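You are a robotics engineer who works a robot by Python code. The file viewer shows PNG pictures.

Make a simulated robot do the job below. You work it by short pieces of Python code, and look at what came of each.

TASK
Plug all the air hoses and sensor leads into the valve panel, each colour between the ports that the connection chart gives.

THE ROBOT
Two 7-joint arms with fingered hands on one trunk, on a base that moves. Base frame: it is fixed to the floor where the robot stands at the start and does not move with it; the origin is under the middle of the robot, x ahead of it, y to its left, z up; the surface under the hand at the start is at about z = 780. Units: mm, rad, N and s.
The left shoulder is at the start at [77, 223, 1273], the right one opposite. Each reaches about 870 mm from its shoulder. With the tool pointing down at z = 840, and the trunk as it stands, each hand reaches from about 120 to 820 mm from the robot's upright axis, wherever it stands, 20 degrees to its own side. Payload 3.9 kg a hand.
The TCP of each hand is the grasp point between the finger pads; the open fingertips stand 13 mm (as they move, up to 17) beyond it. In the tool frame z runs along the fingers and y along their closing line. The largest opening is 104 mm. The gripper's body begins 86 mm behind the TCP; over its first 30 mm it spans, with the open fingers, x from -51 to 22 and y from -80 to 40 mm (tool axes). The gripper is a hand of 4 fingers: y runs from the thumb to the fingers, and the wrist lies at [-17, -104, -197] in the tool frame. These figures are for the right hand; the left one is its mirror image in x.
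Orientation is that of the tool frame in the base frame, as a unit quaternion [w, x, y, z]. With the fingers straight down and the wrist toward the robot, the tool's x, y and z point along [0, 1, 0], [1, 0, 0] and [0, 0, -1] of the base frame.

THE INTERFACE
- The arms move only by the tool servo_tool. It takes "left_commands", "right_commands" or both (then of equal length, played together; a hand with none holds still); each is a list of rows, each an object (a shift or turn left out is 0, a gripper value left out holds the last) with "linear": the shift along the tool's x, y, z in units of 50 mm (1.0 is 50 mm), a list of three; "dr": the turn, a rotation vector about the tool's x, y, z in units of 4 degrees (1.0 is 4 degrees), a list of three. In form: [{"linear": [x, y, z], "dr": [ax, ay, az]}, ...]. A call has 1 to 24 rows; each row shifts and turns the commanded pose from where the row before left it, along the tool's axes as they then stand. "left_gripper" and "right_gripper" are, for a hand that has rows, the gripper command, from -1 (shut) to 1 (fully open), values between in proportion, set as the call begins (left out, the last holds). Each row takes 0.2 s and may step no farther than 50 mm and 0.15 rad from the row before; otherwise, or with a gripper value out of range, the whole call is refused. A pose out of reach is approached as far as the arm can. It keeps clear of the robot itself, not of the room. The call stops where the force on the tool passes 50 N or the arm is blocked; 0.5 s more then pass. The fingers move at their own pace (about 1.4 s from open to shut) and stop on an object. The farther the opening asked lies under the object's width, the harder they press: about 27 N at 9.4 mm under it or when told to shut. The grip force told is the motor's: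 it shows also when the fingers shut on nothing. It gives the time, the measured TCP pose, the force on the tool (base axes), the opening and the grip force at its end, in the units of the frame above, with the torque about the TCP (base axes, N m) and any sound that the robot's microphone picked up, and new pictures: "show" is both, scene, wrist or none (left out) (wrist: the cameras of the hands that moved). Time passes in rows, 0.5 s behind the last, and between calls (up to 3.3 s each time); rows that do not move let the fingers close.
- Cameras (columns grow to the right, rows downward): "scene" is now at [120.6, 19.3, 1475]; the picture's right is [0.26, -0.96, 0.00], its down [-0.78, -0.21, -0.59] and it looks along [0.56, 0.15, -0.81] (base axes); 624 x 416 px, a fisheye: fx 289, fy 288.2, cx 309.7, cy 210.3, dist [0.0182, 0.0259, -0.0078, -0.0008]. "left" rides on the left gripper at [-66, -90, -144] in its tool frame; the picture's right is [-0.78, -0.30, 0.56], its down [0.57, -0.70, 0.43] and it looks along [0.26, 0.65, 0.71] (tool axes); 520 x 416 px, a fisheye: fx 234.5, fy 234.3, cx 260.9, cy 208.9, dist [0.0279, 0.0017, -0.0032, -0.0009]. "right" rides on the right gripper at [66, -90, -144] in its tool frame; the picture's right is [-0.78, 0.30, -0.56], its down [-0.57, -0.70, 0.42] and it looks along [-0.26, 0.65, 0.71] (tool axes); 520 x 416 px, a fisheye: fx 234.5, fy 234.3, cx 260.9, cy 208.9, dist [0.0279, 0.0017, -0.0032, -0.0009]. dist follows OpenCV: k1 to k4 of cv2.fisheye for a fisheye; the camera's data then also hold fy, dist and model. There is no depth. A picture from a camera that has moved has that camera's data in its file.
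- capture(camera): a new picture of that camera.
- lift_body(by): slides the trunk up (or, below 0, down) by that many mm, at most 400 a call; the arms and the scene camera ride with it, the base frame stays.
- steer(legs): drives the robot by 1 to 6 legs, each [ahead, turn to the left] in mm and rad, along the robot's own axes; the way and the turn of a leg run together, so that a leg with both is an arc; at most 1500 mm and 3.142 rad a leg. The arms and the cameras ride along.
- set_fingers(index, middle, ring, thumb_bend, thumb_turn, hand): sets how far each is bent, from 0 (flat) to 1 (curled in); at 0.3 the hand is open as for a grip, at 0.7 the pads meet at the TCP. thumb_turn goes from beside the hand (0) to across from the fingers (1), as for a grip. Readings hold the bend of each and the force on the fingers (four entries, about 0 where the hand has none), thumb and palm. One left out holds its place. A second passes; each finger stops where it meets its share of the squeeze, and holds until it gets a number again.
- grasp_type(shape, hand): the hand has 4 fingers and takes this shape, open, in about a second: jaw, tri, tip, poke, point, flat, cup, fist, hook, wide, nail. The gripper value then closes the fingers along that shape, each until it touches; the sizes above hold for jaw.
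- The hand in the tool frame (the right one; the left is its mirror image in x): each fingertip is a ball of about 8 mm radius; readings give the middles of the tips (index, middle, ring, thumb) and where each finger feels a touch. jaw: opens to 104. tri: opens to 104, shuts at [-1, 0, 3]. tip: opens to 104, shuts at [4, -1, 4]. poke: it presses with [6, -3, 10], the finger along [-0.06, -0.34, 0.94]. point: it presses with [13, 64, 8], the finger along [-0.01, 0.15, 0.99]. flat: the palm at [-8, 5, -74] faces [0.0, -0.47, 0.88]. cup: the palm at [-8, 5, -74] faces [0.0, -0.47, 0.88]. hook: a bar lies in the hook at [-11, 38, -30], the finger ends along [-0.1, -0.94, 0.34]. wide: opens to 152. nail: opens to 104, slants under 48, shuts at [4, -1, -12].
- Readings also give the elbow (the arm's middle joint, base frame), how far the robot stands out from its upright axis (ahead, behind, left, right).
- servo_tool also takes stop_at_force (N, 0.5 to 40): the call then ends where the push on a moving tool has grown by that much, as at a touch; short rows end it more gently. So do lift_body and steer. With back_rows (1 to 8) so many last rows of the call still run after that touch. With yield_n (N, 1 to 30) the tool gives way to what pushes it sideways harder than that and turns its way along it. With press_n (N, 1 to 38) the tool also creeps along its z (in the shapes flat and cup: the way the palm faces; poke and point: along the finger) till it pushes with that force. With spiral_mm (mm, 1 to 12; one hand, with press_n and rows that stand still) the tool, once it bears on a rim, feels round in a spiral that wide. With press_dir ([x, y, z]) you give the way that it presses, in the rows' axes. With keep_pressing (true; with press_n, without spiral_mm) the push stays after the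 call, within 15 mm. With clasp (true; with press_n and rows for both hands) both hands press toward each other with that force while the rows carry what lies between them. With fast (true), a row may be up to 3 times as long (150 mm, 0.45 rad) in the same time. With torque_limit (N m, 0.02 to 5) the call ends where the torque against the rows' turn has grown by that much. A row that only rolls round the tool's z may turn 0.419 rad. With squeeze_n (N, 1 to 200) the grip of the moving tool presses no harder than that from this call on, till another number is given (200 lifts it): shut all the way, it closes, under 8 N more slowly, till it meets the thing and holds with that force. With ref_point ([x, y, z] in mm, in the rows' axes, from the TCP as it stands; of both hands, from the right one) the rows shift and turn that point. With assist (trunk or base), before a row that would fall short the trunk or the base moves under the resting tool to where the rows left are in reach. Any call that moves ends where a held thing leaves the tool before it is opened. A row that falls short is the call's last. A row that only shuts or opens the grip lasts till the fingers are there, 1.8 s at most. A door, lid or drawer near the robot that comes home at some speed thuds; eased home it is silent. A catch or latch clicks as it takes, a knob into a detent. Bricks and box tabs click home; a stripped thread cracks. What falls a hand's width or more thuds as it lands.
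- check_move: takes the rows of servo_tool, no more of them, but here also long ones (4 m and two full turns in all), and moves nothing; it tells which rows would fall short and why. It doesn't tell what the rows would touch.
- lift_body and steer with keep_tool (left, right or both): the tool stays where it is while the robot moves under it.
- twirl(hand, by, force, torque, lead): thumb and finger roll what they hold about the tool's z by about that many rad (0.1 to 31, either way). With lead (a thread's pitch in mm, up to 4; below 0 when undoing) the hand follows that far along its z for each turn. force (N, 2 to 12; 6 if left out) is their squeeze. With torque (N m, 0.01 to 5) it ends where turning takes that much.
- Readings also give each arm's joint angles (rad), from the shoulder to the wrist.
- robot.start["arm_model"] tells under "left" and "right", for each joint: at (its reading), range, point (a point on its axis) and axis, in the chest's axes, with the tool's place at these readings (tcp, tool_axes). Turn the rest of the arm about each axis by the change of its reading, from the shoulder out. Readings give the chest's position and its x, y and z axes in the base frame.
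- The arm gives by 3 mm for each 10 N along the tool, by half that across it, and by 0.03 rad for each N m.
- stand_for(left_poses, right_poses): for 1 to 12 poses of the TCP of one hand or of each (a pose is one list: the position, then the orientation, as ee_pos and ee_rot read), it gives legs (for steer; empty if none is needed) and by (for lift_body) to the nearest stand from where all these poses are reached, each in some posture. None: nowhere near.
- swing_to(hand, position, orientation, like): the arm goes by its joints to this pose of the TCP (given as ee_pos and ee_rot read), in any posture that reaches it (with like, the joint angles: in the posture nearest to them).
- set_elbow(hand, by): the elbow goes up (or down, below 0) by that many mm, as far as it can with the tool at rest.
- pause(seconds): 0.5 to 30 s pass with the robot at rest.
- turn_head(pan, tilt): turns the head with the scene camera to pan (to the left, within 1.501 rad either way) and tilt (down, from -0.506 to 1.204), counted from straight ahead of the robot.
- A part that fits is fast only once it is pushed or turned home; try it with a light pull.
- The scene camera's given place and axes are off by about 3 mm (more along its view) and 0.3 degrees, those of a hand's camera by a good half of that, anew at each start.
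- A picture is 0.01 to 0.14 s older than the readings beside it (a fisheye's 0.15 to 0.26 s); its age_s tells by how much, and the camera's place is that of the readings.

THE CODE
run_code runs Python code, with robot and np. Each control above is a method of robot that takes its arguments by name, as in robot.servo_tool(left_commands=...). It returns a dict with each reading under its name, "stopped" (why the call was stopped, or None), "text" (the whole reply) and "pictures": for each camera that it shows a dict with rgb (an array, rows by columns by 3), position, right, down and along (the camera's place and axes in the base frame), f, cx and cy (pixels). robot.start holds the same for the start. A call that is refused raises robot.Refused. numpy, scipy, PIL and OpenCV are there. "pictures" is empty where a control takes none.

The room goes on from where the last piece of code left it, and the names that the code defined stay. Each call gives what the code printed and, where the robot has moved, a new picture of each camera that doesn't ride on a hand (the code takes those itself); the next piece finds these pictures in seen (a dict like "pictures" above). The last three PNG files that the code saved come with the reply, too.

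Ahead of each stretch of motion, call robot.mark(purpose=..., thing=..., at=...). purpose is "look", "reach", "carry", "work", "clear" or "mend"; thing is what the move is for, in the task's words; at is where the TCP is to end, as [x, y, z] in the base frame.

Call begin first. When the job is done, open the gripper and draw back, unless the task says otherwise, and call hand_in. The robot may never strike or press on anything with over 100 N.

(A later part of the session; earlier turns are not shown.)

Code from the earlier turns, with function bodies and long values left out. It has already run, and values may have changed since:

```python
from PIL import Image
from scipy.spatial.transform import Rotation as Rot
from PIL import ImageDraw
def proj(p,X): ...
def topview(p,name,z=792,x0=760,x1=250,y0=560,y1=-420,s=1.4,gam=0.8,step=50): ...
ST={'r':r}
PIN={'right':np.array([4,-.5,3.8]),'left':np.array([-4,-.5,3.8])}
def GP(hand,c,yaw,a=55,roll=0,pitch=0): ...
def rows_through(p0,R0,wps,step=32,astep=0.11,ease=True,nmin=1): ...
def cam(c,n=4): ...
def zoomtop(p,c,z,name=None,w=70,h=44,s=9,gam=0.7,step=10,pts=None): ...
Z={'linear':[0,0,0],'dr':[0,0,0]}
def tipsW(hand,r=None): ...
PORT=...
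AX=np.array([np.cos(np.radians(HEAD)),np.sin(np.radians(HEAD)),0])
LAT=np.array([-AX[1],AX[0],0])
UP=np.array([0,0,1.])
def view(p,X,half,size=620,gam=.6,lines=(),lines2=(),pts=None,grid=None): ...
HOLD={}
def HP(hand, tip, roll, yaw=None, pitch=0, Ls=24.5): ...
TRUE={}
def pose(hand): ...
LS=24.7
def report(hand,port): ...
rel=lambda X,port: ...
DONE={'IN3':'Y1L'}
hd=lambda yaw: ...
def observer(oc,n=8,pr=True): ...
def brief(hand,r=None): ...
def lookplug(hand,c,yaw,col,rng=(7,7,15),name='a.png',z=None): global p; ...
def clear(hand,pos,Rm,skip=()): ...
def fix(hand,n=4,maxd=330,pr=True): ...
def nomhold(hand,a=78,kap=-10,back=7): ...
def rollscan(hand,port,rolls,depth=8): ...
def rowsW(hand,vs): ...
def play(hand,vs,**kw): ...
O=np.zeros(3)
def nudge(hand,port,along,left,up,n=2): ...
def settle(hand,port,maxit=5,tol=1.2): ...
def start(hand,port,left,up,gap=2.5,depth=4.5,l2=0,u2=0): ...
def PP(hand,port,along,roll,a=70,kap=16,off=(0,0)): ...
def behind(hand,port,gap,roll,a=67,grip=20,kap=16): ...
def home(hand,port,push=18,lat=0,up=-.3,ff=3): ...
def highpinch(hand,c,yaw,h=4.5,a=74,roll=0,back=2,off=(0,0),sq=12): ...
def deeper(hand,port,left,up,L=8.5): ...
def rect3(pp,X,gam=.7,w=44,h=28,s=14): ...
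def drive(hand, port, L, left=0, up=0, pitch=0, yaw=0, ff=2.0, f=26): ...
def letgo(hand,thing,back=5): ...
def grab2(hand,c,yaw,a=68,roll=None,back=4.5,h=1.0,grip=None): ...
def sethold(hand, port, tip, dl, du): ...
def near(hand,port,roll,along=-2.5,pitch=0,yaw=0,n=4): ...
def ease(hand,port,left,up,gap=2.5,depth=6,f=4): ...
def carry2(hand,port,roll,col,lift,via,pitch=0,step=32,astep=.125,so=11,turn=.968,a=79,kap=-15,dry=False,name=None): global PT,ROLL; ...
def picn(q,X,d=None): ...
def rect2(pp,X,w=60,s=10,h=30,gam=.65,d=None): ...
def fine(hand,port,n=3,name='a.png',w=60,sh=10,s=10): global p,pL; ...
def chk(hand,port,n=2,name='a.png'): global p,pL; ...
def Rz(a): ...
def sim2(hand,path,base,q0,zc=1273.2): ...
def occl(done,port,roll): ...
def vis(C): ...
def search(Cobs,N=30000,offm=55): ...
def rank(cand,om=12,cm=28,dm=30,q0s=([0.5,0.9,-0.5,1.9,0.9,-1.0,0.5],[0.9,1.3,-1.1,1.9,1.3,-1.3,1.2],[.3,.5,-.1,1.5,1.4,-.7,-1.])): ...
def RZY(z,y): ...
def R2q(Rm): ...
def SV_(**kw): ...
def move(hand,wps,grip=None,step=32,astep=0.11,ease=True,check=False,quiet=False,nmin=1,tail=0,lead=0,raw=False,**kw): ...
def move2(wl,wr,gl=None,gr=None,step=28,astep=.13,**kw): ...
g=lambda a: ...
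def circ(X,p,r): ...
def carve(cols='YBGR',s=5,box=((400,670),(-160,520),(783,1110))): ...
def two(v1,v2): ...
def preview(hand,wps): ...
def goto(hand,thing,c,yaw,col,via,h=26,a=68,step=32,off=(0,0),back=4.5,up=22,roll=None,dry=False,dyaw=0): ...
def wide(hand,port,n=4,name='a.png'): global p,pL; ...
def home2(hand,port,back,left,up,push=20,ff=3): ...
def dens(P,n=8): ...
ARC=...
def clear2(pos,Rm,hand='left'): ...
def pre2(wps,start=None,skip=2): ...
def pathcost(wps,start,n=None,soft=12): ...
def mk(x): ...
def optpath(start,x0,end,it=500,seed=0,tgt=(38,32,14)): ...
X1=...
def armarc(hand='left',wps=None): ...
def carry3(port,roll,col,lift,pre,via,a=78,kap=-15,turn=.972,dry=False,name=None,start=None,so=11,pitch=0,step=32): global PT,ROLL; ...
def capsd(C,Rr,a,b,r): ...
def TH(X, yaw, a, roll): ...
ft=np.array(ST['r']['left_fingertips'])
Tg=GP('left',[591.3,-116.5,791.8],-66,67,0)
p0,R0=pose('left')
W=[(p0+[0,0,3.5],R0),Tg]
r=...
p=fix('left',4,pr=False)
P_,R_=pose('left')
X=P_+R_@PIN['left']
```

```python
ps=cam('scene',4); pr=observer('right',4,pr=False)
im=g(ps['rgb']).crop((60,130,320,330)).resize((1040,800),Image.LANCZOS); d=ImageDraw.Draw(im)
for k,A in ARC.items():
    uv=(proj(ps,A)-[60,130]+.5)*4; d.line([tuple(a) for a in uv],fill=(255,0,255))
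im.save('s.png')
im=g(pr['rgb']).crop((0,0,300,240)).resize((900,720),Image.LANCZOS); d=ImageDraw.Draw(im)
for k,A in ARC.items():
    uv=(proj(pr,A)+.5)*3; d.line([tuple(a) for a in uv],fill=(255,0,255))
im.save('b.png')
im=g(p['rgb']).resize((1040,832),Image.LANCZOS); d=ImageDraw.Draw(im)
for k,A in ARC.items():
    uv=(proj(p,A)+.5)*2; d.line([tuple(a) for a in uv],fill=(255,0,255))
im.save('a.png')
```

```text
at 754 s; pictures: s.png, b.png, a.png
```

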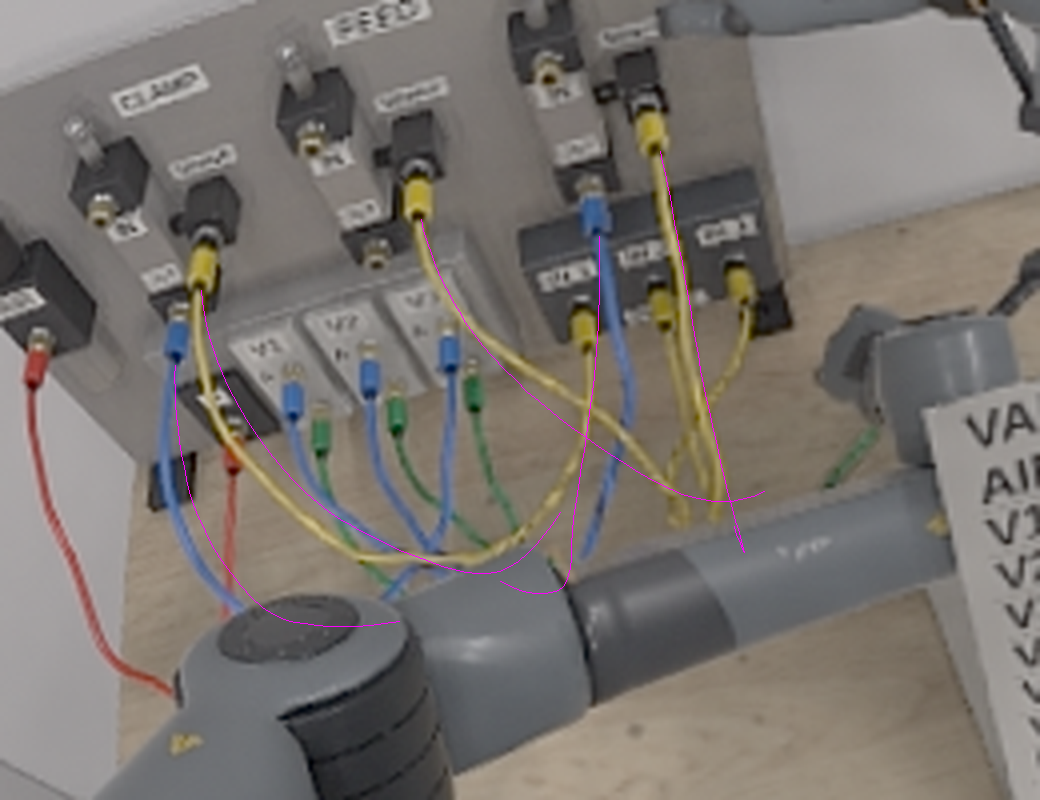

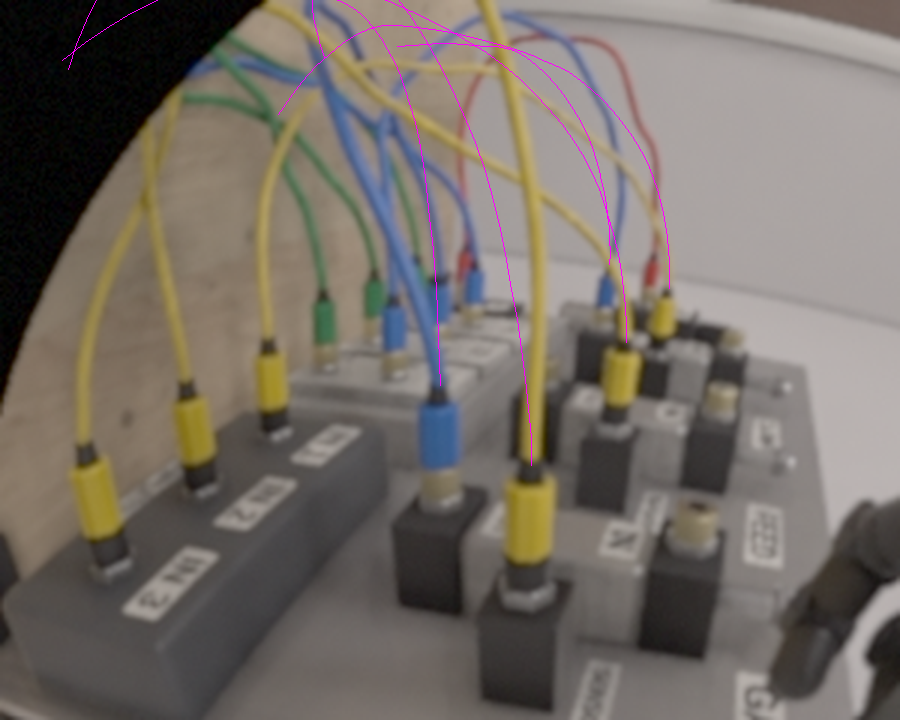

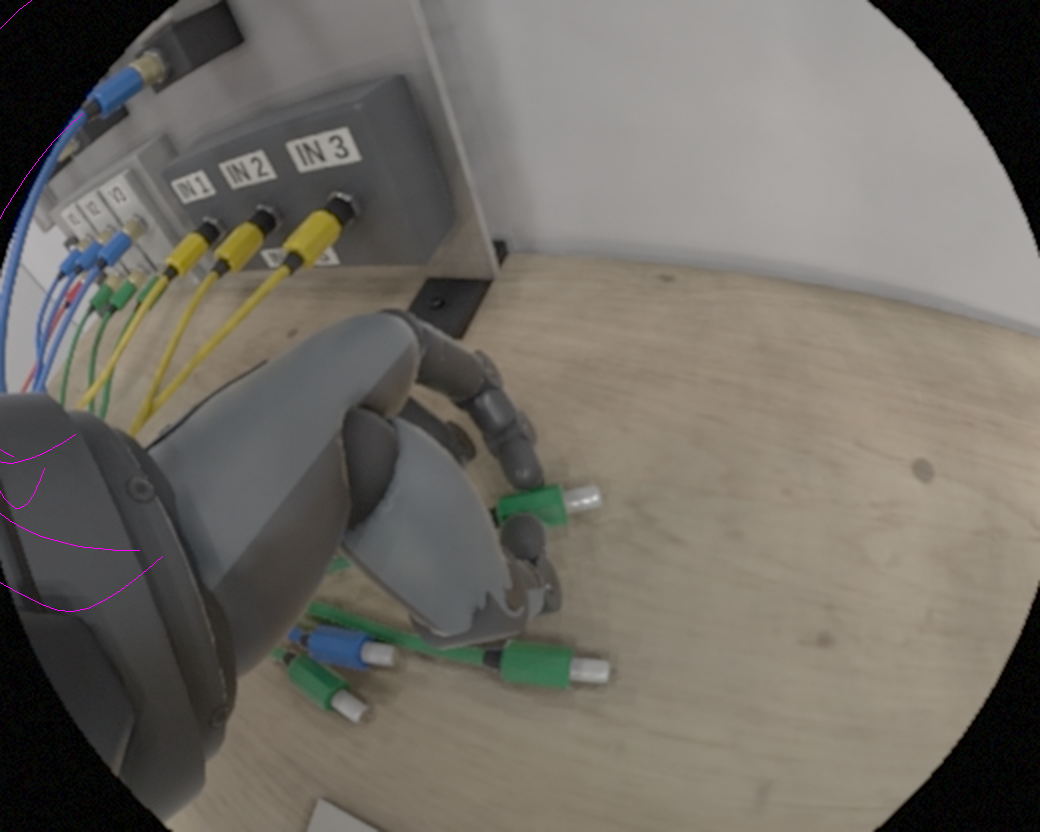

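```python
ARC['gS']=dens([(646,21,1030),(580,25,1022),(525,36,990),(495,45,930),(497,52,865),(535,55,825)])
ARC['gOUT']=dens([(646,71,979),(575,78,945),(520,100,885),(497,140,840),(520,200,835)])
ARC['fS']=dens([(650,166,1030),(590,150,1000),(545,100,925),(510,65,850),(530,60,815)])
endG=GP('left',[420,40,885],-92,62,-2)
X2=optpath(pose('left'),[[575,-100,845,-85,62,-4],[520,-65,870,-103,58,-4],[460,-25,880,-105,57,-2]],endG,it=700,tgt=(38,27,5))
o=pre2(mk(X2)+[endG],skip=0)
HOLD['left']=None; nomhold('left',70,10,4); rollscan('left','cIN',[-25,-35,-45],depth=13)
```

```text
[[576.0, -105.0, 846.0, -82.0, 63.0, -9.0], [498.0, -71.0, 855.0, -101.0, 49.0, -0.0], [439.0, -25.0, 859.0, -112.0, 54.0, 4.0]] [39. 21. -0.]
{'right': (37, 'cam'), 'chart': (21, 'wrist'), 'gS': (-4, 'palm2'), 'gOUT': (48, 'rMCP'), 'cS': (97, 'rMCP'), 'cOUT': (172, 'rMCP'), 'fS': (31, 'rMCP')} (19.9, 'rMCP', 'IN3hose')
  sim: maxerr 0.000 minchart 6 endchart 154 margin 0.30 q [ 0.65  0.92 -1.54  2.21 -0.01 -1.06  2.17] elb [ 255.  462. 1128.] wrist [ 324.  130. 1051.]
cIN -25 [(14.2, 'tIP', 'ccyl'), (45.9, 'iPIP', 'air'), (47.9, 'ttip', 'csens')] err 0.000 chart 7 margin 0.22
cIN -35 [(13.2, 'tIP', 'ccyl'), (46.0, 'iPIP', 'air'), (48.6, 'tIP', 'plate')] err 0.000 chart 7 margin 0.30
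cIN -45 [(13.1, 'tIP', 'ccyl'), (45.8, 'iMCP', 'air'), (48.6, 'tIP', 'plate')] err 0.000 chart 8 margin 0.38
at 754 s; pictures: none, as the robot has not moved
```

```python
PT,ROLL='cIN',-35
Wg=mk(X2)+[GP('left',[420,45,880],-98,62,-3),GP('left',[432,170,925],-78,66,-14),HP('left',[480,290,1025],-24,yaw=-42,Ls=LS),HP('left',[590,352,1078],-33,yaw=-12,Ls=LS)]
o=pre2(Wg,skip=0); print(o[:,2].round(2))
rows,_=rows_through(*pose('left'),Wg,140,.5,False); print(len(rows))
def chkmove(hand,wps):
    p0,R0=pose(hand); rows=[]
    for pn,Rn in wps:
        rows.append({'linear':(R0.T@(pn-p0)/50).tolist(),'dr':(Rot.from_matrix(R0.T@Rn).as_rotvec()/np.radians(4)).tolist()}); p0,R0=pn,Rn
    print(robot.check_move(**{hand+'_commands':rows})['text'].split('\n'+hand+' fingertips')[0])
chkmove('left',Wg)
```

```text
{'right': (38, 'cam'), 'chart': (21, 'cam'), 'gS': (-3, 'palm2'), 'gOUT': (45, 'iPIP'), 'cS': (32, 'iPIP'), 'cOUT': (82, 'iPIP'), 'fS': (31, 'rMCP')} (19.7, 'rMCP', 'IN3hose')
  sim: maxerr 0.175 minchart 6 endchart 437 margin 0.03 q [ 0.53  1.46 -0.51  2.15  1.31 -1.52  2.48] elb [ 186.  542. 1257.] wrist [ 492.  367. 1276.]
[0.46 0.53 0.6  0.66 0.73 0.82 0.86 0.82 0.77 0.71 0.65 0.6  0.53 0.45
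 0.38 0.32 0.27 0.23 0.19 0.16 0.12 0.1  0.07 0.04 0.03 0.03 0.03 0.03
 0.03 0.03 0.03 0.03 0.03 0.06 0.13 0.2  0.28 0.34 0.37]
21
every row is in reach
at 754 s; pictures: scene
```

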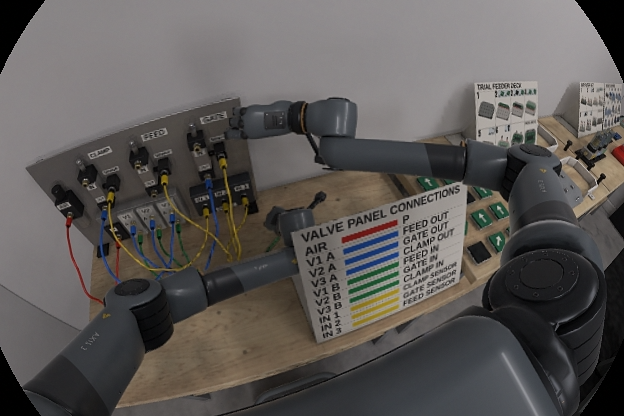

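```python
Wg=mk(X2)+[GP('left',[420,45,880],-100,62,-6),GP('left',[432,170,920],-86,66,-26),HP('left',[478,280,1015],-36,yaw=-58,Ls=LS),HP('left',[590,350,1078],-36,yaw=-18,Ls=LS)]
o=pre2(Wg,skip=0); print(o[:,2].round(2))
if o[:,0].max()<.02:
    r=move('left',Wg,step=28,astep=.12,tail=2)
    p=fix('left',3,pr=False); P_,R_=pose('left'); view(p,P_+R_@PIN['left'],50,size=500).save('a.png')
    g(cam('scene',3)['rgb']).crop((40,110,320,330)).resize((980,770),Image.LANCZOS).save('s.png')
```

```text
{'right': (37, 'cam'), 'chart': (21, 'cam'), 'gS': (-3, 'palm2'), 'gOUT': (39, 'iPIP'), 'cS': (22, 'iPIP'), 'cOUT': (67, 'iPIP'), 'fS': (31, 'rMCP')} (19.7, 'rMCP', 'IN3hose')
  sim: maxerr 0.000 minchart 6 endchart 454 margin 0.09 q [ 1.25  1.69 -1.36  2.14  1.55 -1.19  2.36] elb [ 186.  534. 1350.] wrist [ 497.  385. 1277.]
[0.46 0.53 0.6  0.66 0.73 0.81 0.86 0.83 0.78 0.71 0.66 0.61 0.54 0.47
 0.39 0.33 0.28 0.25 0.22 0.19 0.17 0.16 0.15 0.14 0.12 0.1  0.09 0.09
 0.09 0.1  0.11 0.13 0.13 0.15 0.18 0.22 0.26 0.32 0.35 0.37]
t 760.8 pinch [561.4, 355.9, 1078.3] F [0.29, -0.11, -0.33] tips [-8.5, 10.1, -10.1] [0.9, -14.5, -12.6] ff [12.0, 0.0, 0.0, 0.1, 11.5, 0.1] q [1.21, 1.68, -1.3, 2.14, 1.54, -1.21, 2.37] elb [190.0, 536.0, 1347.0]
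   > left_touch: [[-3.0, 5.6, -4.3], -, -, [-1.6, -9.6, -5.0]]
   > stops so far: 1
   err [ 2.3 -4.3  2.9] [ 0.  -0.  -0.1]
true-reading [-2.6  0.4 -0.8] [ 0.14  0.01 -0.2 ]
at 761 s; pictures: scene, a.png, s.png
```

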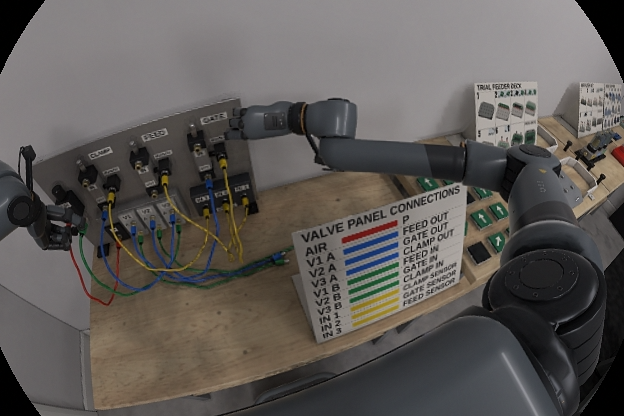

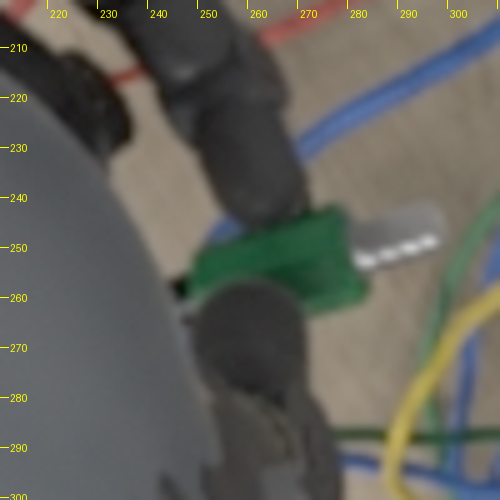

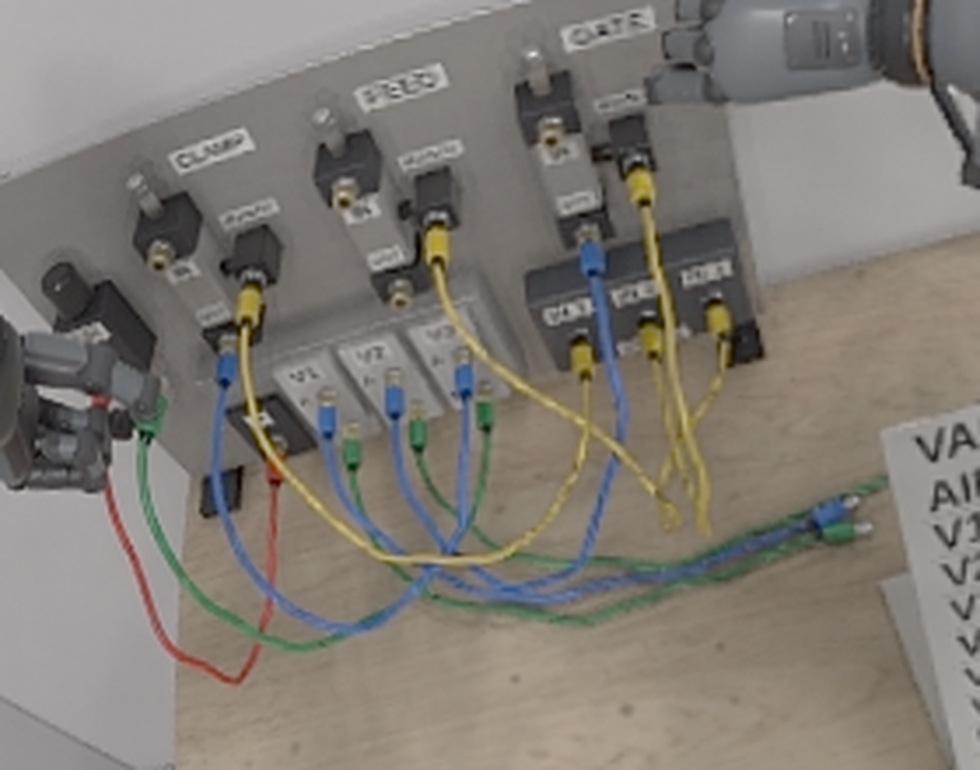

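```python
nomhold('left',76,6,2); HOLD['left']=(np.array([-3.5,-2.5,-4.5]),HOLD['left'][1])
T=HP('left',PORT['cIN']-13*AX,-38,Ls=LS)
robot.mark(purpose='carry',thing='green hose plug to CLAMP IN',at=T[0].round().tolist())
print(clear('left',*T)); r=move('left',[T],step=22,astep=.1,tail=1); wide('left','cIN'); report('left','cIN')
```

```text
[(23.3, 'ttip', 'cIN'), (34.0, 'tIP', 'ccyl'), (55.0, 'iPIP', 'air')]
t 762.5 pinch [648.2, 367.7, 1085.3] F [0.3, 0.3, 0.3] tips [-8.5, 10.1, -10.1] [0.9, -14.5, -12.6] ff [11.9, 0.1, 0.1, 0.0, 11.3, 0.1] q [1.31, 1.41, -1.33, 1.74, 1.62, -1.32, 2.4] elb [260.0, 506.0, 1326.0]
   > left_touch: [[-3.4, 5.7, -4.5], -, -, [-1.2, -8.7, -5.3]]
   > stops so far: 1
   err [1.7 1.6 0.9] [ 0.  -0.3  0.2]
true-reading [-5.9 -1.2  1.7] [-0.26  0.2  -0.19]
tip rel. mouth: along -17.2 left 0.4 up 2.6 | yaw 0.0 pitch 0.1
at 763 s; pictures: scene, a.png
```

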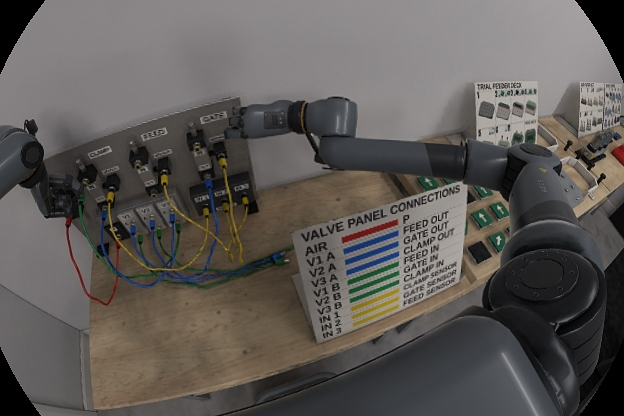

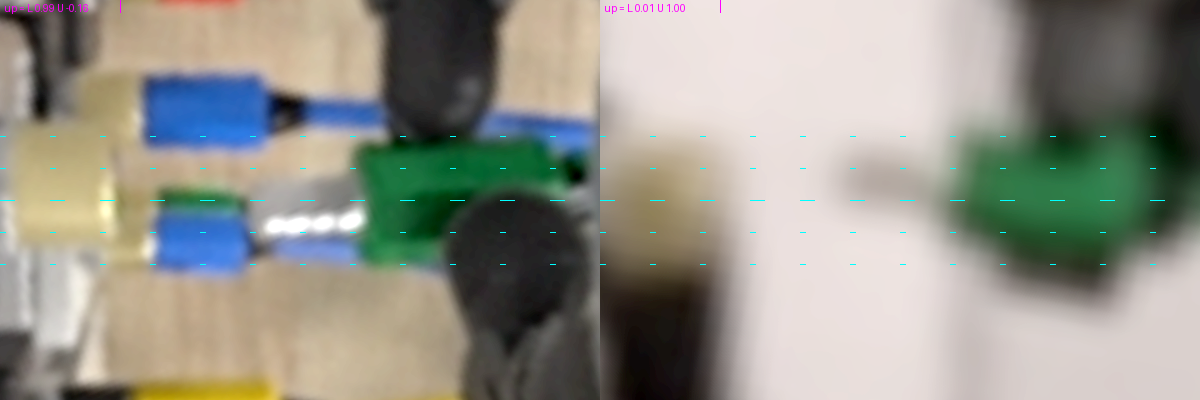

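```python
l,u=two(-3.5,3.9); sl,su=two(-3,8); print(l,u,sl,su)
sethold('left','cIN',(-17.7,l,u),sl,su)
near('left','cIN',-38,along=-3.3,pitch=0,n=4)
```

```text
-2.9042679626690586 3.9177785713069597 -1.7263885767051461 8.010673732893366
hold c [-2.4 -3.1 -1.4] a 81.4 kappa 12.2
[(5.8, 'tIP', 'ccyl'), (28.8, 'iprox', 'air'), (37.4, 'tIP', 'plate')]
true-reading [-2.2 -0.9 -0.1] [-0.14  0.02 -0.03]
tip rel. mouth: along -0.8 left 1.7 up -1.2 | yaw 0.2 pitch 0.1
pic up = left 0.98 up -0.21
pic up = left 0.01 up 1.00
F [-2.8, -0.6, -0.8] mid [-23.8   9.4   6.2]
at 764 s; pictures: scene, a.png
```

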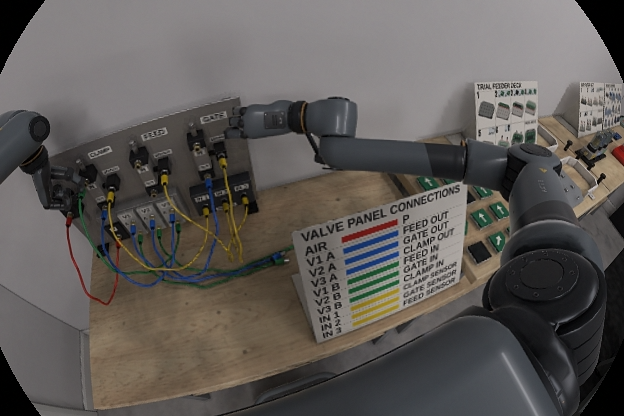

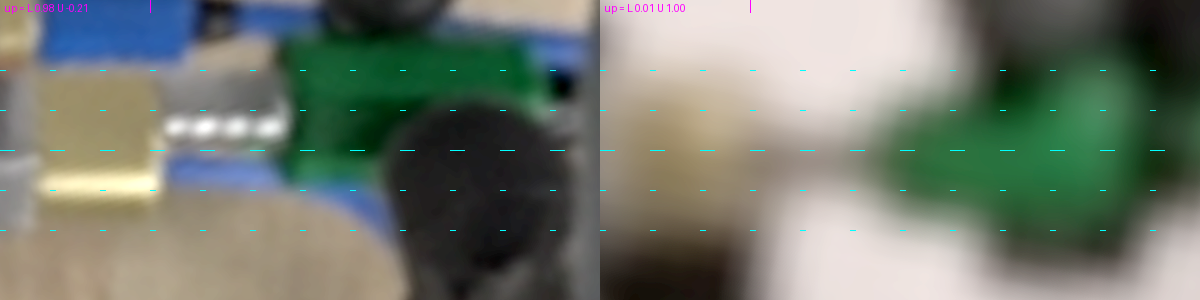

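```python
r=play('left',[-3*AX,-2.2*LAT+.6*UP,O]); fine('left','cIN',n=4)
```

```text
t 765.0 pinch [658.5, 366.5, 1085.2] F [0.5, -0.3, -0.4] tips [-8.7, 9.3, -10.8] [0.9, -14.5, -12.6] ff [13.2, 0.0, 0.0, 0.0, 12.7, 0.0] q [1.36, 1.27, -1.32, 1.53, 1.7, -1.48, 2.34] elb [294.0, 485.0, 1321.0]
   > left_touch: [[-2.9, 4.4, -3.3], -, -, [-0.5, -8.8, -5.3]]
   > stops so far: 1
true-reading [-1.7  0.  -0.6] [-0.14  0.03  0.03]
tip rel. mouth: along -3.8 left -1.8 up -1.8 | yaw 0.3 pitch 0.1
pic up = left 0.98 up -0.19
pic up = left 0.01 up 1.00
F [0.5, -0.3, -0.4] mid [-27.1   4.8   6.6]
at 765 s; pictures: scene, a.png
```

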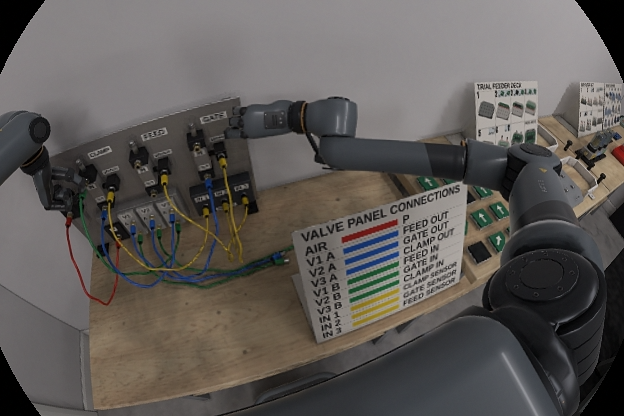

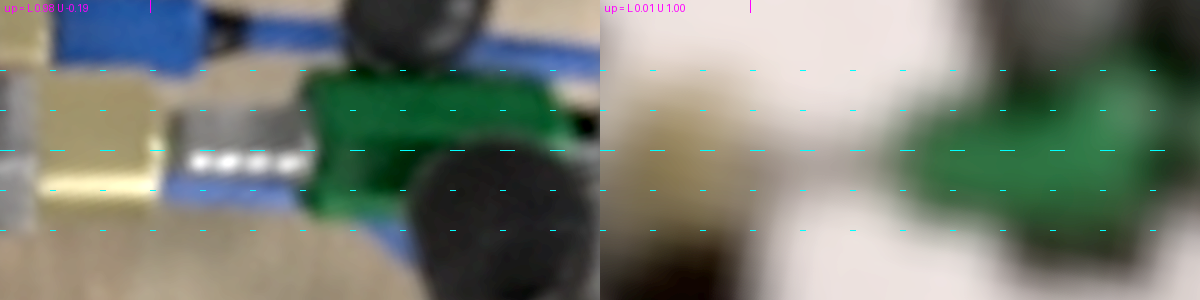

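```python
r=ease('left','cIN',0.8,0.9,gap=2.2,depth=4.5,f=4)
```

```text
t 766.6 pinch [662.4, 369.1, 1086.1] F [-0.1, 0.0, -0.1] tips [-8.7, 9.3, -10.8] [1.9, -14.4, -12.0] ff [19.4, 0.0, 0.0, 0.0, 19.4, 0.0] q [1.36, 1.26, -1.32, 1.51, 1.7, -1.49, 2.33] elb [295.0, 480.0, 1321.0]
   > left_touch: [[-3.1, 5.7, -4.4], -, -, [0.0, -9.5, -3.6]]
   > stops so far: 1
   > stopped in row 5 (left hand): the force on the tool changed by as much as was asked; the commanded pose now li
true-reading [-1.4 -0.1  0. ] [ 0.    0.02 -0.11]
tip rel. mouth: along 0.3 left 0.8 up -0.2 | yaw 0.3 pitch 0.3
pic up = left 0.98 up -0.20
pic up = left 0.01 up 1.00
F [-0.1, 0.0, -0.1] mid [-23.8   7.2   7.2]
at 767 s; pictures: scene, a.png
```

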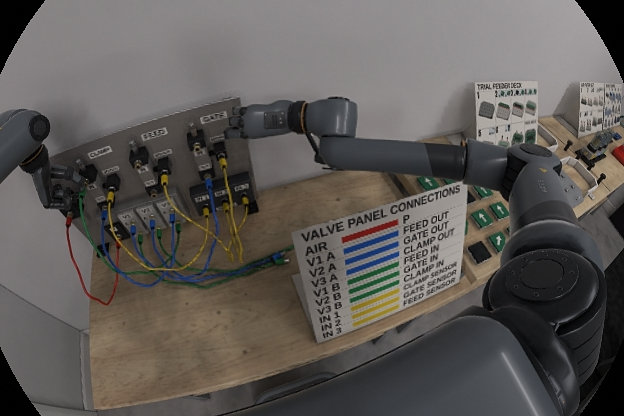

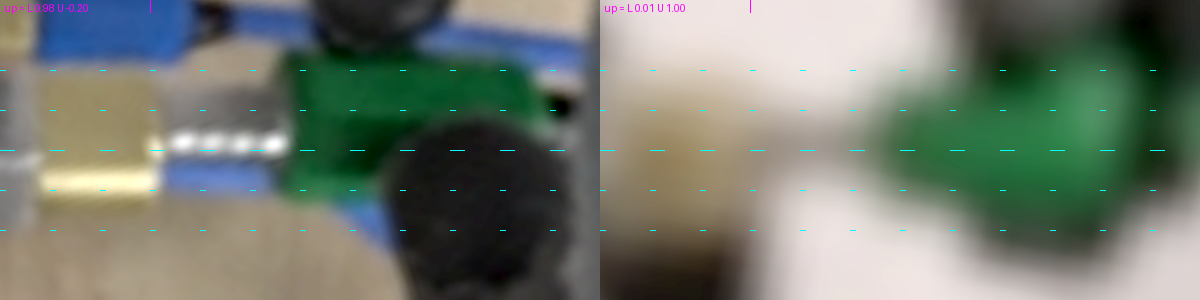

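```python
r=play('left',[-.5*AX-.6*LAT-.6*UP,O,1.5*AX,1.5*AX,1.5*AX],stop_at_force=5); fine('left','cIN',n=3)
```

```text
t 768.1 pinch [665.2, 367.1, 1085.8] F [-3.5, -1.2, 0.2] tips [-8.7, 9.3, -10.8] [1.9, -14.4, -12.0] ff [15.4, 0.0, 0.0, 0.0, 15.6, 0.0] q [1.36, 1.24, -1.32, 1.49, 1.7, -1.49, 2.33] elb [299.0, 478.0, 1317.0]
   > left_touch: [[-3.3, 5.5, -3.6], -, -, [0.2, -8.9, -4.1]]
   > stops so far: 1
true-reading [-2.8 -4.   1.7] [-0.53  0.3  -0.03]
tip rel. mouth: along 1.9 left -5.0 up 1.0 | yaw 0.1 pitch -0.1
pic up = left 0.99 up -0.17
pic up = left 0.01 up 1.00
F [-3.5, -1.2, 0.2] mid [-20.9   5.4   7. ]
at 768 s; pictures: scene, a.png
```

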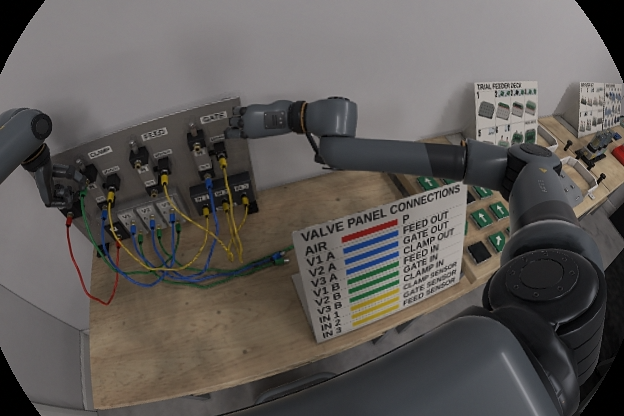

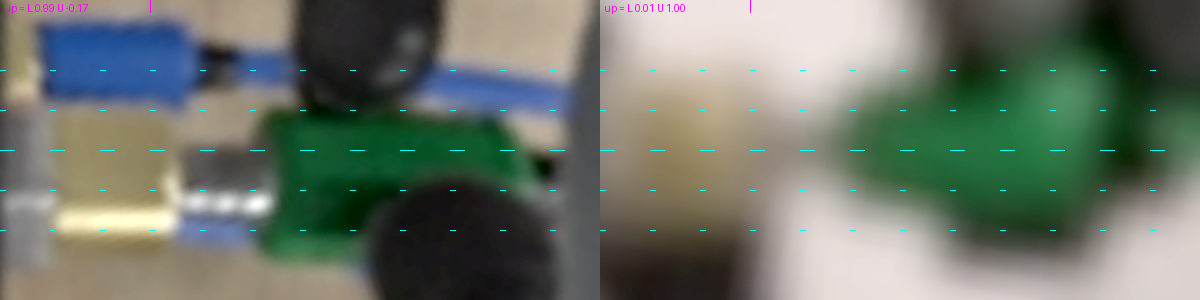

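```python
robot.mark(purpose='work',thing='green hose plug into CLAMP IN',at=(pose('left')[0]+8*AX).round().tolist())
deeper('left','cIN',0.3,-0.6,L=6)
```

```text
t 769.5 pinch [670.2, 366.1, 1084.2] F [-7.8, -1.0, -0.9] tips [-8.7, 9.3, -10.8] [1.9, -14.4, -12.0] ff [23.3, 0.0, 0.0, 0.0, 23.8, 0.0] q [1.36, 1.23, -1.32, 1.46, 1.7, -1.5, 2.32] elb [305.0, 477.0, 1317.0]
   > left_touch: [[-3.0, 5.1, -3.8], -, -, [-2.2, -10.4, -2.7]]
   > stops so far: 1
true-reading [-3.7 -2.4  3.6] [-0.52  0.35 -0.3 ]
pic up = left 0.98 up -0.17
pic up = left 0.01 up 1.00
mid [-15.9   4.6   5.4]
at 770 s; pictures: scene, a.png
```

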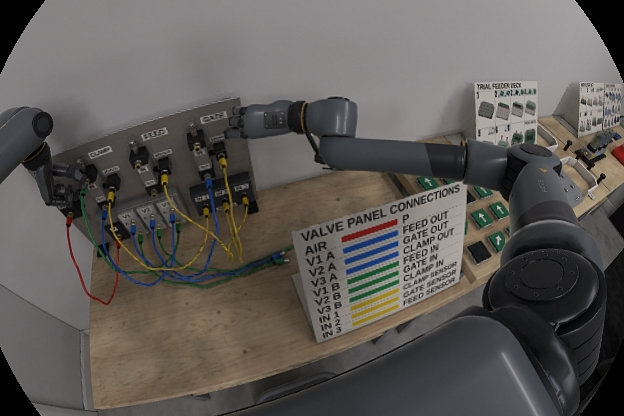

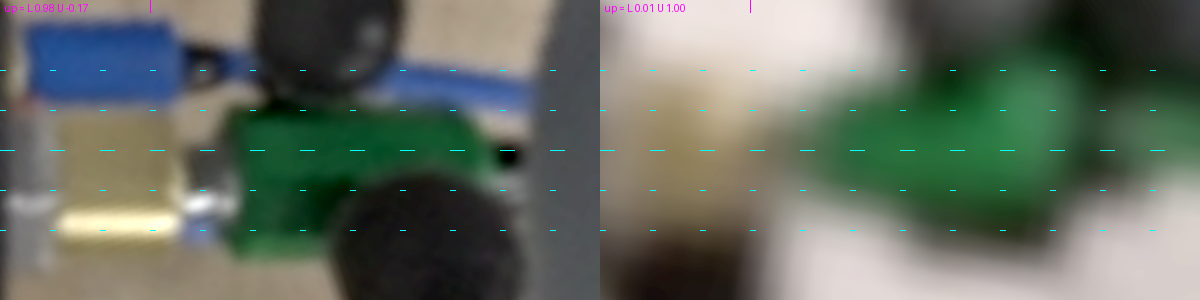

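```python
TRUE.pop('left',None)
behind('left','cIN',5+3,-38,a=67,kap=18,grip=21)
print([rel(t,'cIN') for t in tipsW('left')])
```

```text
t 771.4 pinch [644.2, 364.5, 1077.5] F [0.2, -0.5, 0.4] tips [-8.1, 17.3, -11.8] [0.3, -20.3, -13.1] ff [0.1, 0.1, 0.0, 0.1, 0.0, 0.1] q [1.3, 1.4, -1.34, 1.8, 1.54, -1.34, 2.72] elb [263.0, 505.0, 1325.0]
   > stops so far: 1
true-reading [-1.5 -0.4  2.1] [-0.07 -0.11  0.2 ]
pic up = left 0.99 up -0.17
pic up = left 0.01 up 1.00
mid [-41.7   3.6  -1.2]
[array([-43. ,  19.3, -12.3]), array([-40.4, -12.2,   9.8])]
at 771 s; pictures: scene, a.png
```

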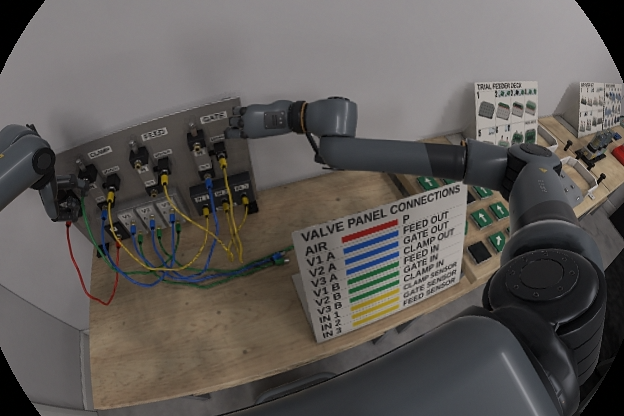

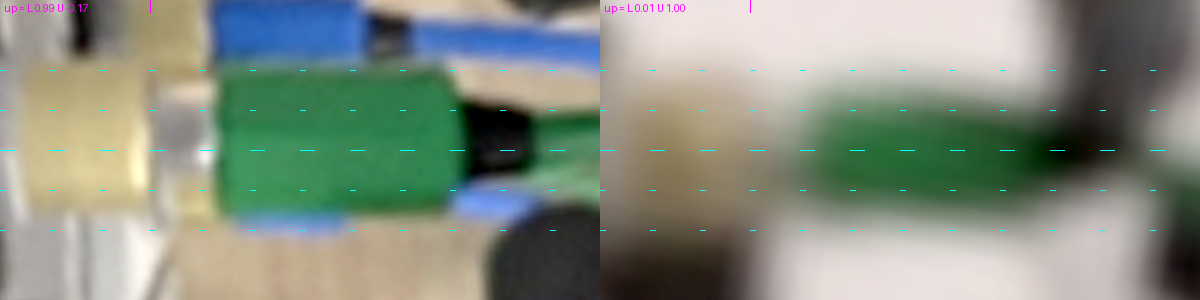

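```python
r=home2('left','cIN',-2,-3.0,1.0,push=19.5,ff=1.5)
```

```text
t 773.5 pinch [654.7, 361.4, 1078.8] F [-22.3, 4.6, 0.1] tips [-8.3, 6.1, -12.1] [-0.3, -8.3, -14.3] ff [34.2, 0.1, 0.0, 0.0, 13.8, 0.1] q [1.31, 1.34, -1.33, 1.73, 1.54, -1.36, 2.71] elb [275.0, 496.0, 1320.0]
   > left_touch: [[-10.2, -0.4, -7.3], -, -, [-3.0, -4.3, -11.5]]
   > heard: snap
   > stops so far: 1
true-reading [-2.6  0.9  0.8] [ 0.02 -0.    0.12]
pic up = left 0.99 up -0.16
pic up = left 0.01 up 1.00
mid [-31.2   1.6   0.5]
at 773 s; pictures: scene, a.png
```

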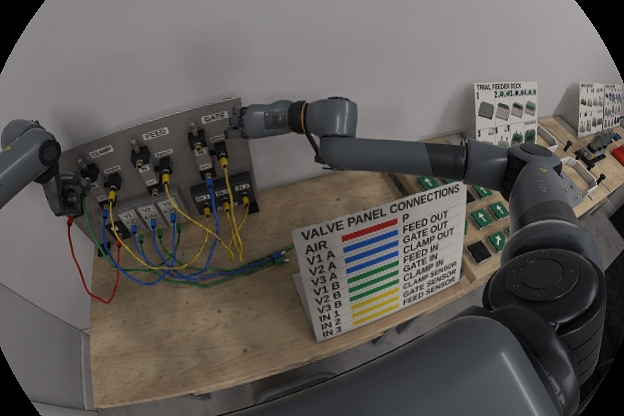

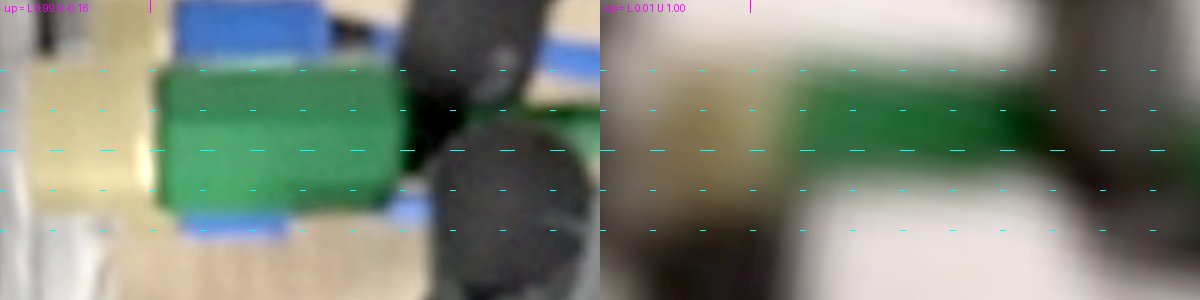

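```python
DONE['cIN']='G1R'
ps=cam('scene',8)
topview(ps,'t.png',z=787,x0=700,x1=420,y0=420,y1=-110,s=2.6,step=20)
```

```text
at 773 s; pictures: t.png
```

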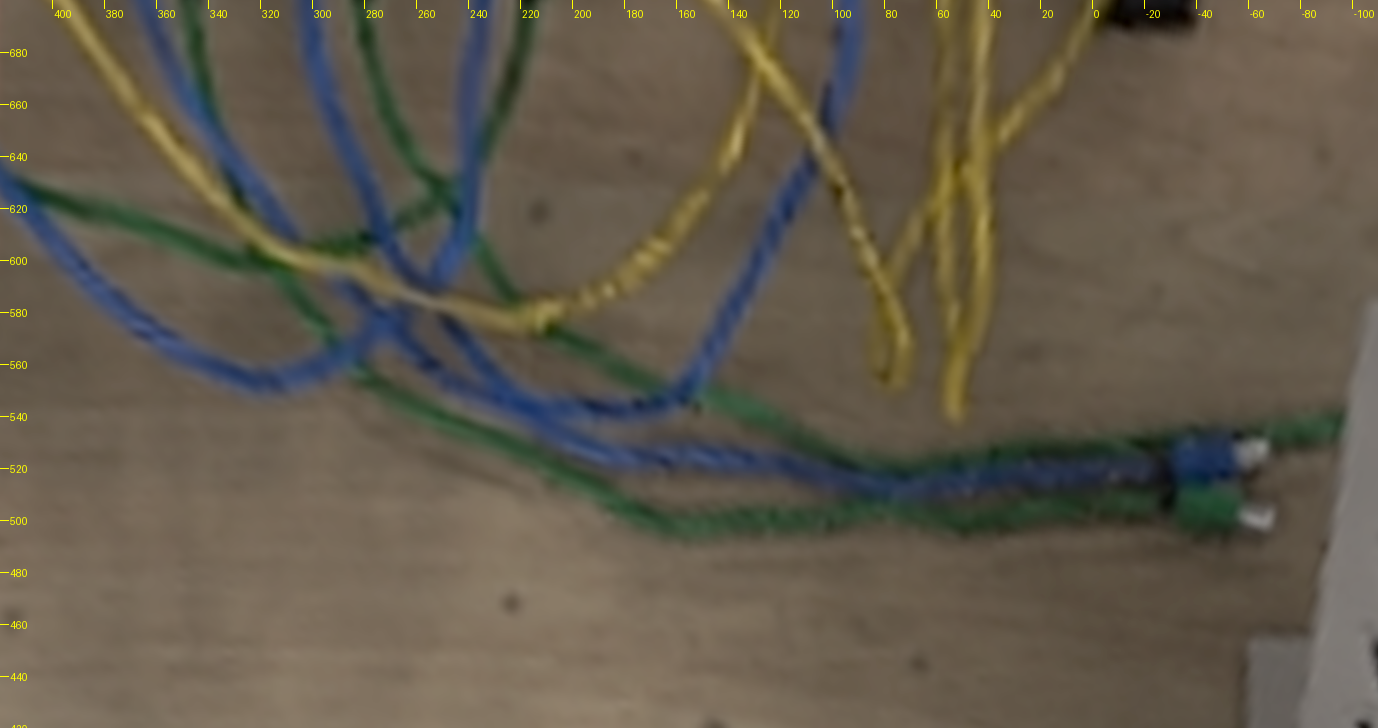

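```python
ARC['cIN']=dens([(652,360,1078),(590,365,1058),(545,370,990),(545,365,900),(570,320,820)])
cG=np.array([544,-127,789.]); yG=-82
p0,R0=pose('left')
Win=[(p0-30*AX-22*R0[:,2],R0),GP('left',[580,355,1122],-25,68,-32),GP('left',[515,230,1085],-60,64,-22),GP('left',[502,95,1050],-87,60,-12)]+mk(X1[:2])+mk([[545,-102,900,-100,60,-8]])
for yw,a,ro in [(-86,66,-3),(-90,64,-3),(-92,62,-4),(-88,62,-5)]:
    print(yw,a,ro); o=pre2(Win+[GP('left',cG-4.5*hd(yw)+[0,0,50],yw-4,a-2,ro-3),GP('left',cG-4.5*hd(yw)+[0,0,24],yw,a,ro),GP('left',cG-4.5*hd(yw)+[0,0,2],yw,a,ro)])
```

```text
-86 66 -3
{'right': (44, 'cam'), 'chart': (1, 'wrist'), 'gS': (8, 'rPIP'), 'gOUT': (84, 'rPIP'), 'cS': (71, 'iDIP'), 'cOUT': (104, 'iDIP'), 'fS': (65, 'rPIP'), 'cIN': (19, 'itip')} (1.1, 'wrist', 'chart')
  sim: maxerr 0.000 minchart 3 endchart 12 margin 0.09 q [ 0.98  0.16 -1.7   1.23  0.33 -0.92  2.29] elb [ 334.  245. 1107.] wrist [443. -54. 964.]
-90 64 -3
{'right': (46, 'cam'), 'chart': (11, 'wrist'), 'gS': (8, 'rPIP'), 'gOUT': (84, 'rMCP'), 'cS': (71, 'iDIP'), 'cOUT': (104, 'iDIP'), 'fS': (65, 'rPIP'), 'cIN': (19, 'itip')} (11.0, 'wrist', 'chart')
  sim: maxerr 0.000 minchart 14 endchart 22 margin 0.09 q [ 0.96  0.19 -1.68  1.24  0.3  -0.84  2.24] elb [ 333.  255. 1105.] wrist [448. -42. 962.]
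-92 62 -4
{'right': (46, 'cam'), 'chart': (19, 'wrist'), 'gS': (8, 'rPIP'), 'gOUT': (84, 'rMCP'), 'cS': (71, 'iDIP'), 'cOUT': (104, 'iDIP'), 'fS': (65, 'rPIP'), 'cIN': (19, 'itip')} (19.3, 'wrist', 'chart')
  sim: maxerr 0.000 minchart 23 endchart 31 margin 0.09 q [ 0.95  0.21 -1.67  1.24  0.31 -0.78  2.21] elb [ 332.  262. 1104.] wrist [454. -33. 961.]
-88 62 -5
{'right': (45, 'cam'), 'chart': (14, 'wrist'), 'gS': (8, 'rPIP'), 'gOUT': (84, 'rMCP'), 'cS': (71, 'iDIP'), 'cOUT': (104, 'iDIP'), 'fS': (65, 'rPIP'), 'cIN': (19, 'itip')} (13.8, 'wrist', 'chart')
  sim: maxerr 0.000 minchart 17 endchart 25 margin 0.09 q [ 0.95  0.2  -1.66  1.24  0.32 -0.83  2.26] elb [ 332.  257. 1103.] wrist [451. -39. 962.]
at 773 s; pictures: none, as the robot has not moved
```

```python
def grab3(c,yaw,a=68,roll=1,back=4.5,zt=790.5,grip=None):
    hand='left'
    r=move(hand,[GP(hand,np.array([c[0],c[1],zt+.3])-back*hd(yaw),yaw,a,roll)],step=7,quiet=True,grip=grip,lead=2 if grip else 0,raw=True,tail=2)
    F=r.get(hand+'_mean force') or r[hand+'_force']; z=np.mean([t[2] for t in tipsW(hand)]); print('down: tips z',[round(float(t[2]),1) for t in tipsW(hand)],'F',F)
    if r['stopped']: return False
    dz=min(F[2]*.4+.5,2.5) if F[2]>.8 else (max(zt-z,-2.2)*.8 if z>zt+.8 else 0)
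    r=SV_(left_commands=rowsW(hand,[dz*UP])+[Z]*3,left_gripper=-1,squeeze_n=200)
    print('closed: w',r[hand+'_grip_width'],r[hand+'_finger forces'],r.get(hand+'_touch'),'F',r.get(hand+'_mean force'),[round(float(t[2]),1) for t in tipsW(hand)])
    return r[hand+'_grip_width']>4
yw=-92; Wd=[GP('left',cG-4.5*hd(yw)+[10,4,55],-97,60,-7),GP('left',cG-4.5*hd(yw)+[2,0,24],yw,62,-3)]
o=pre2(Win+Wd)
ST['rel']=letgo('left','green hose at CLAMP IN')
robot.mark(purpose='reach',thing='green hose of V2 B, free plug',at=[544,-124,779])
r=move('left',Win+Wd,step=34,astep=.135)
c,yaw=lookplug('left',cG,yG,'G',rng=(8,8,15))
```

```text
{'right': (45, 'cam'), 'chart': (18, 'wrist'), 'gS': (8, 'rPIP'), 'gOUT': (84, 'rPIP'), 'cS': (71, 'iDIP'), 'cOUT': (104, 'iDIP'), 'fS': (65, 'rPIP'), 'cIN': (19, 'itip')} (17.9, 'wrist', 'chart')
  sim: maxerr 0.000 minchart 22 endchart 22 margin 0.09 q [ 0.97  0.25 -1.65  1.32  0.31 -0.83  2.21] elb [ 338.  270. 1112.] wrist [453. -33. 981.]
t 775.3 pinch [661.7, 357.6, 1079.8] F [-2.66, -0.23, 0.0] tips [-9.5, 19.9, -12.2] [-0.2, -21.3, -12.9] ff [0.0, 0.0, 0.0, 0.1, 0.0, 0.1] q [1.31, 1.34, -1.32, 1.73, 1.54, -1.36, 2.71] elb [278.0, 497.0, 1319.0]
   > stops so far: 1
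t 782.2 pinch [543.0, -122.6, 812.5] F [0.1, 0.6, 0.7] tips [-9.5, 19.9, -12.2] [-0.2, -21.3, -12.9] ff [0.0, 0.0, 0.0, 0.0, 0.0, 0.1] q [0.97, 0.26, -1.65, 1.35, 0.29, -0.84, 2.22] elb [340.0, 274.0, 1113.0]
   > stops so far: 1
   err [-3.1 -0.1 -0.5] [-0.2  0.1 -0.1]
true-reading [0.  0.6 0.7] [ 0.07 -0.15 -0.21]
plug [ 539.8 -128.5  789. ] yaw -80.3 score 24.5 [ 0.9 -4.4  1.7]
at 782 s; pictures: scene, a.png
```

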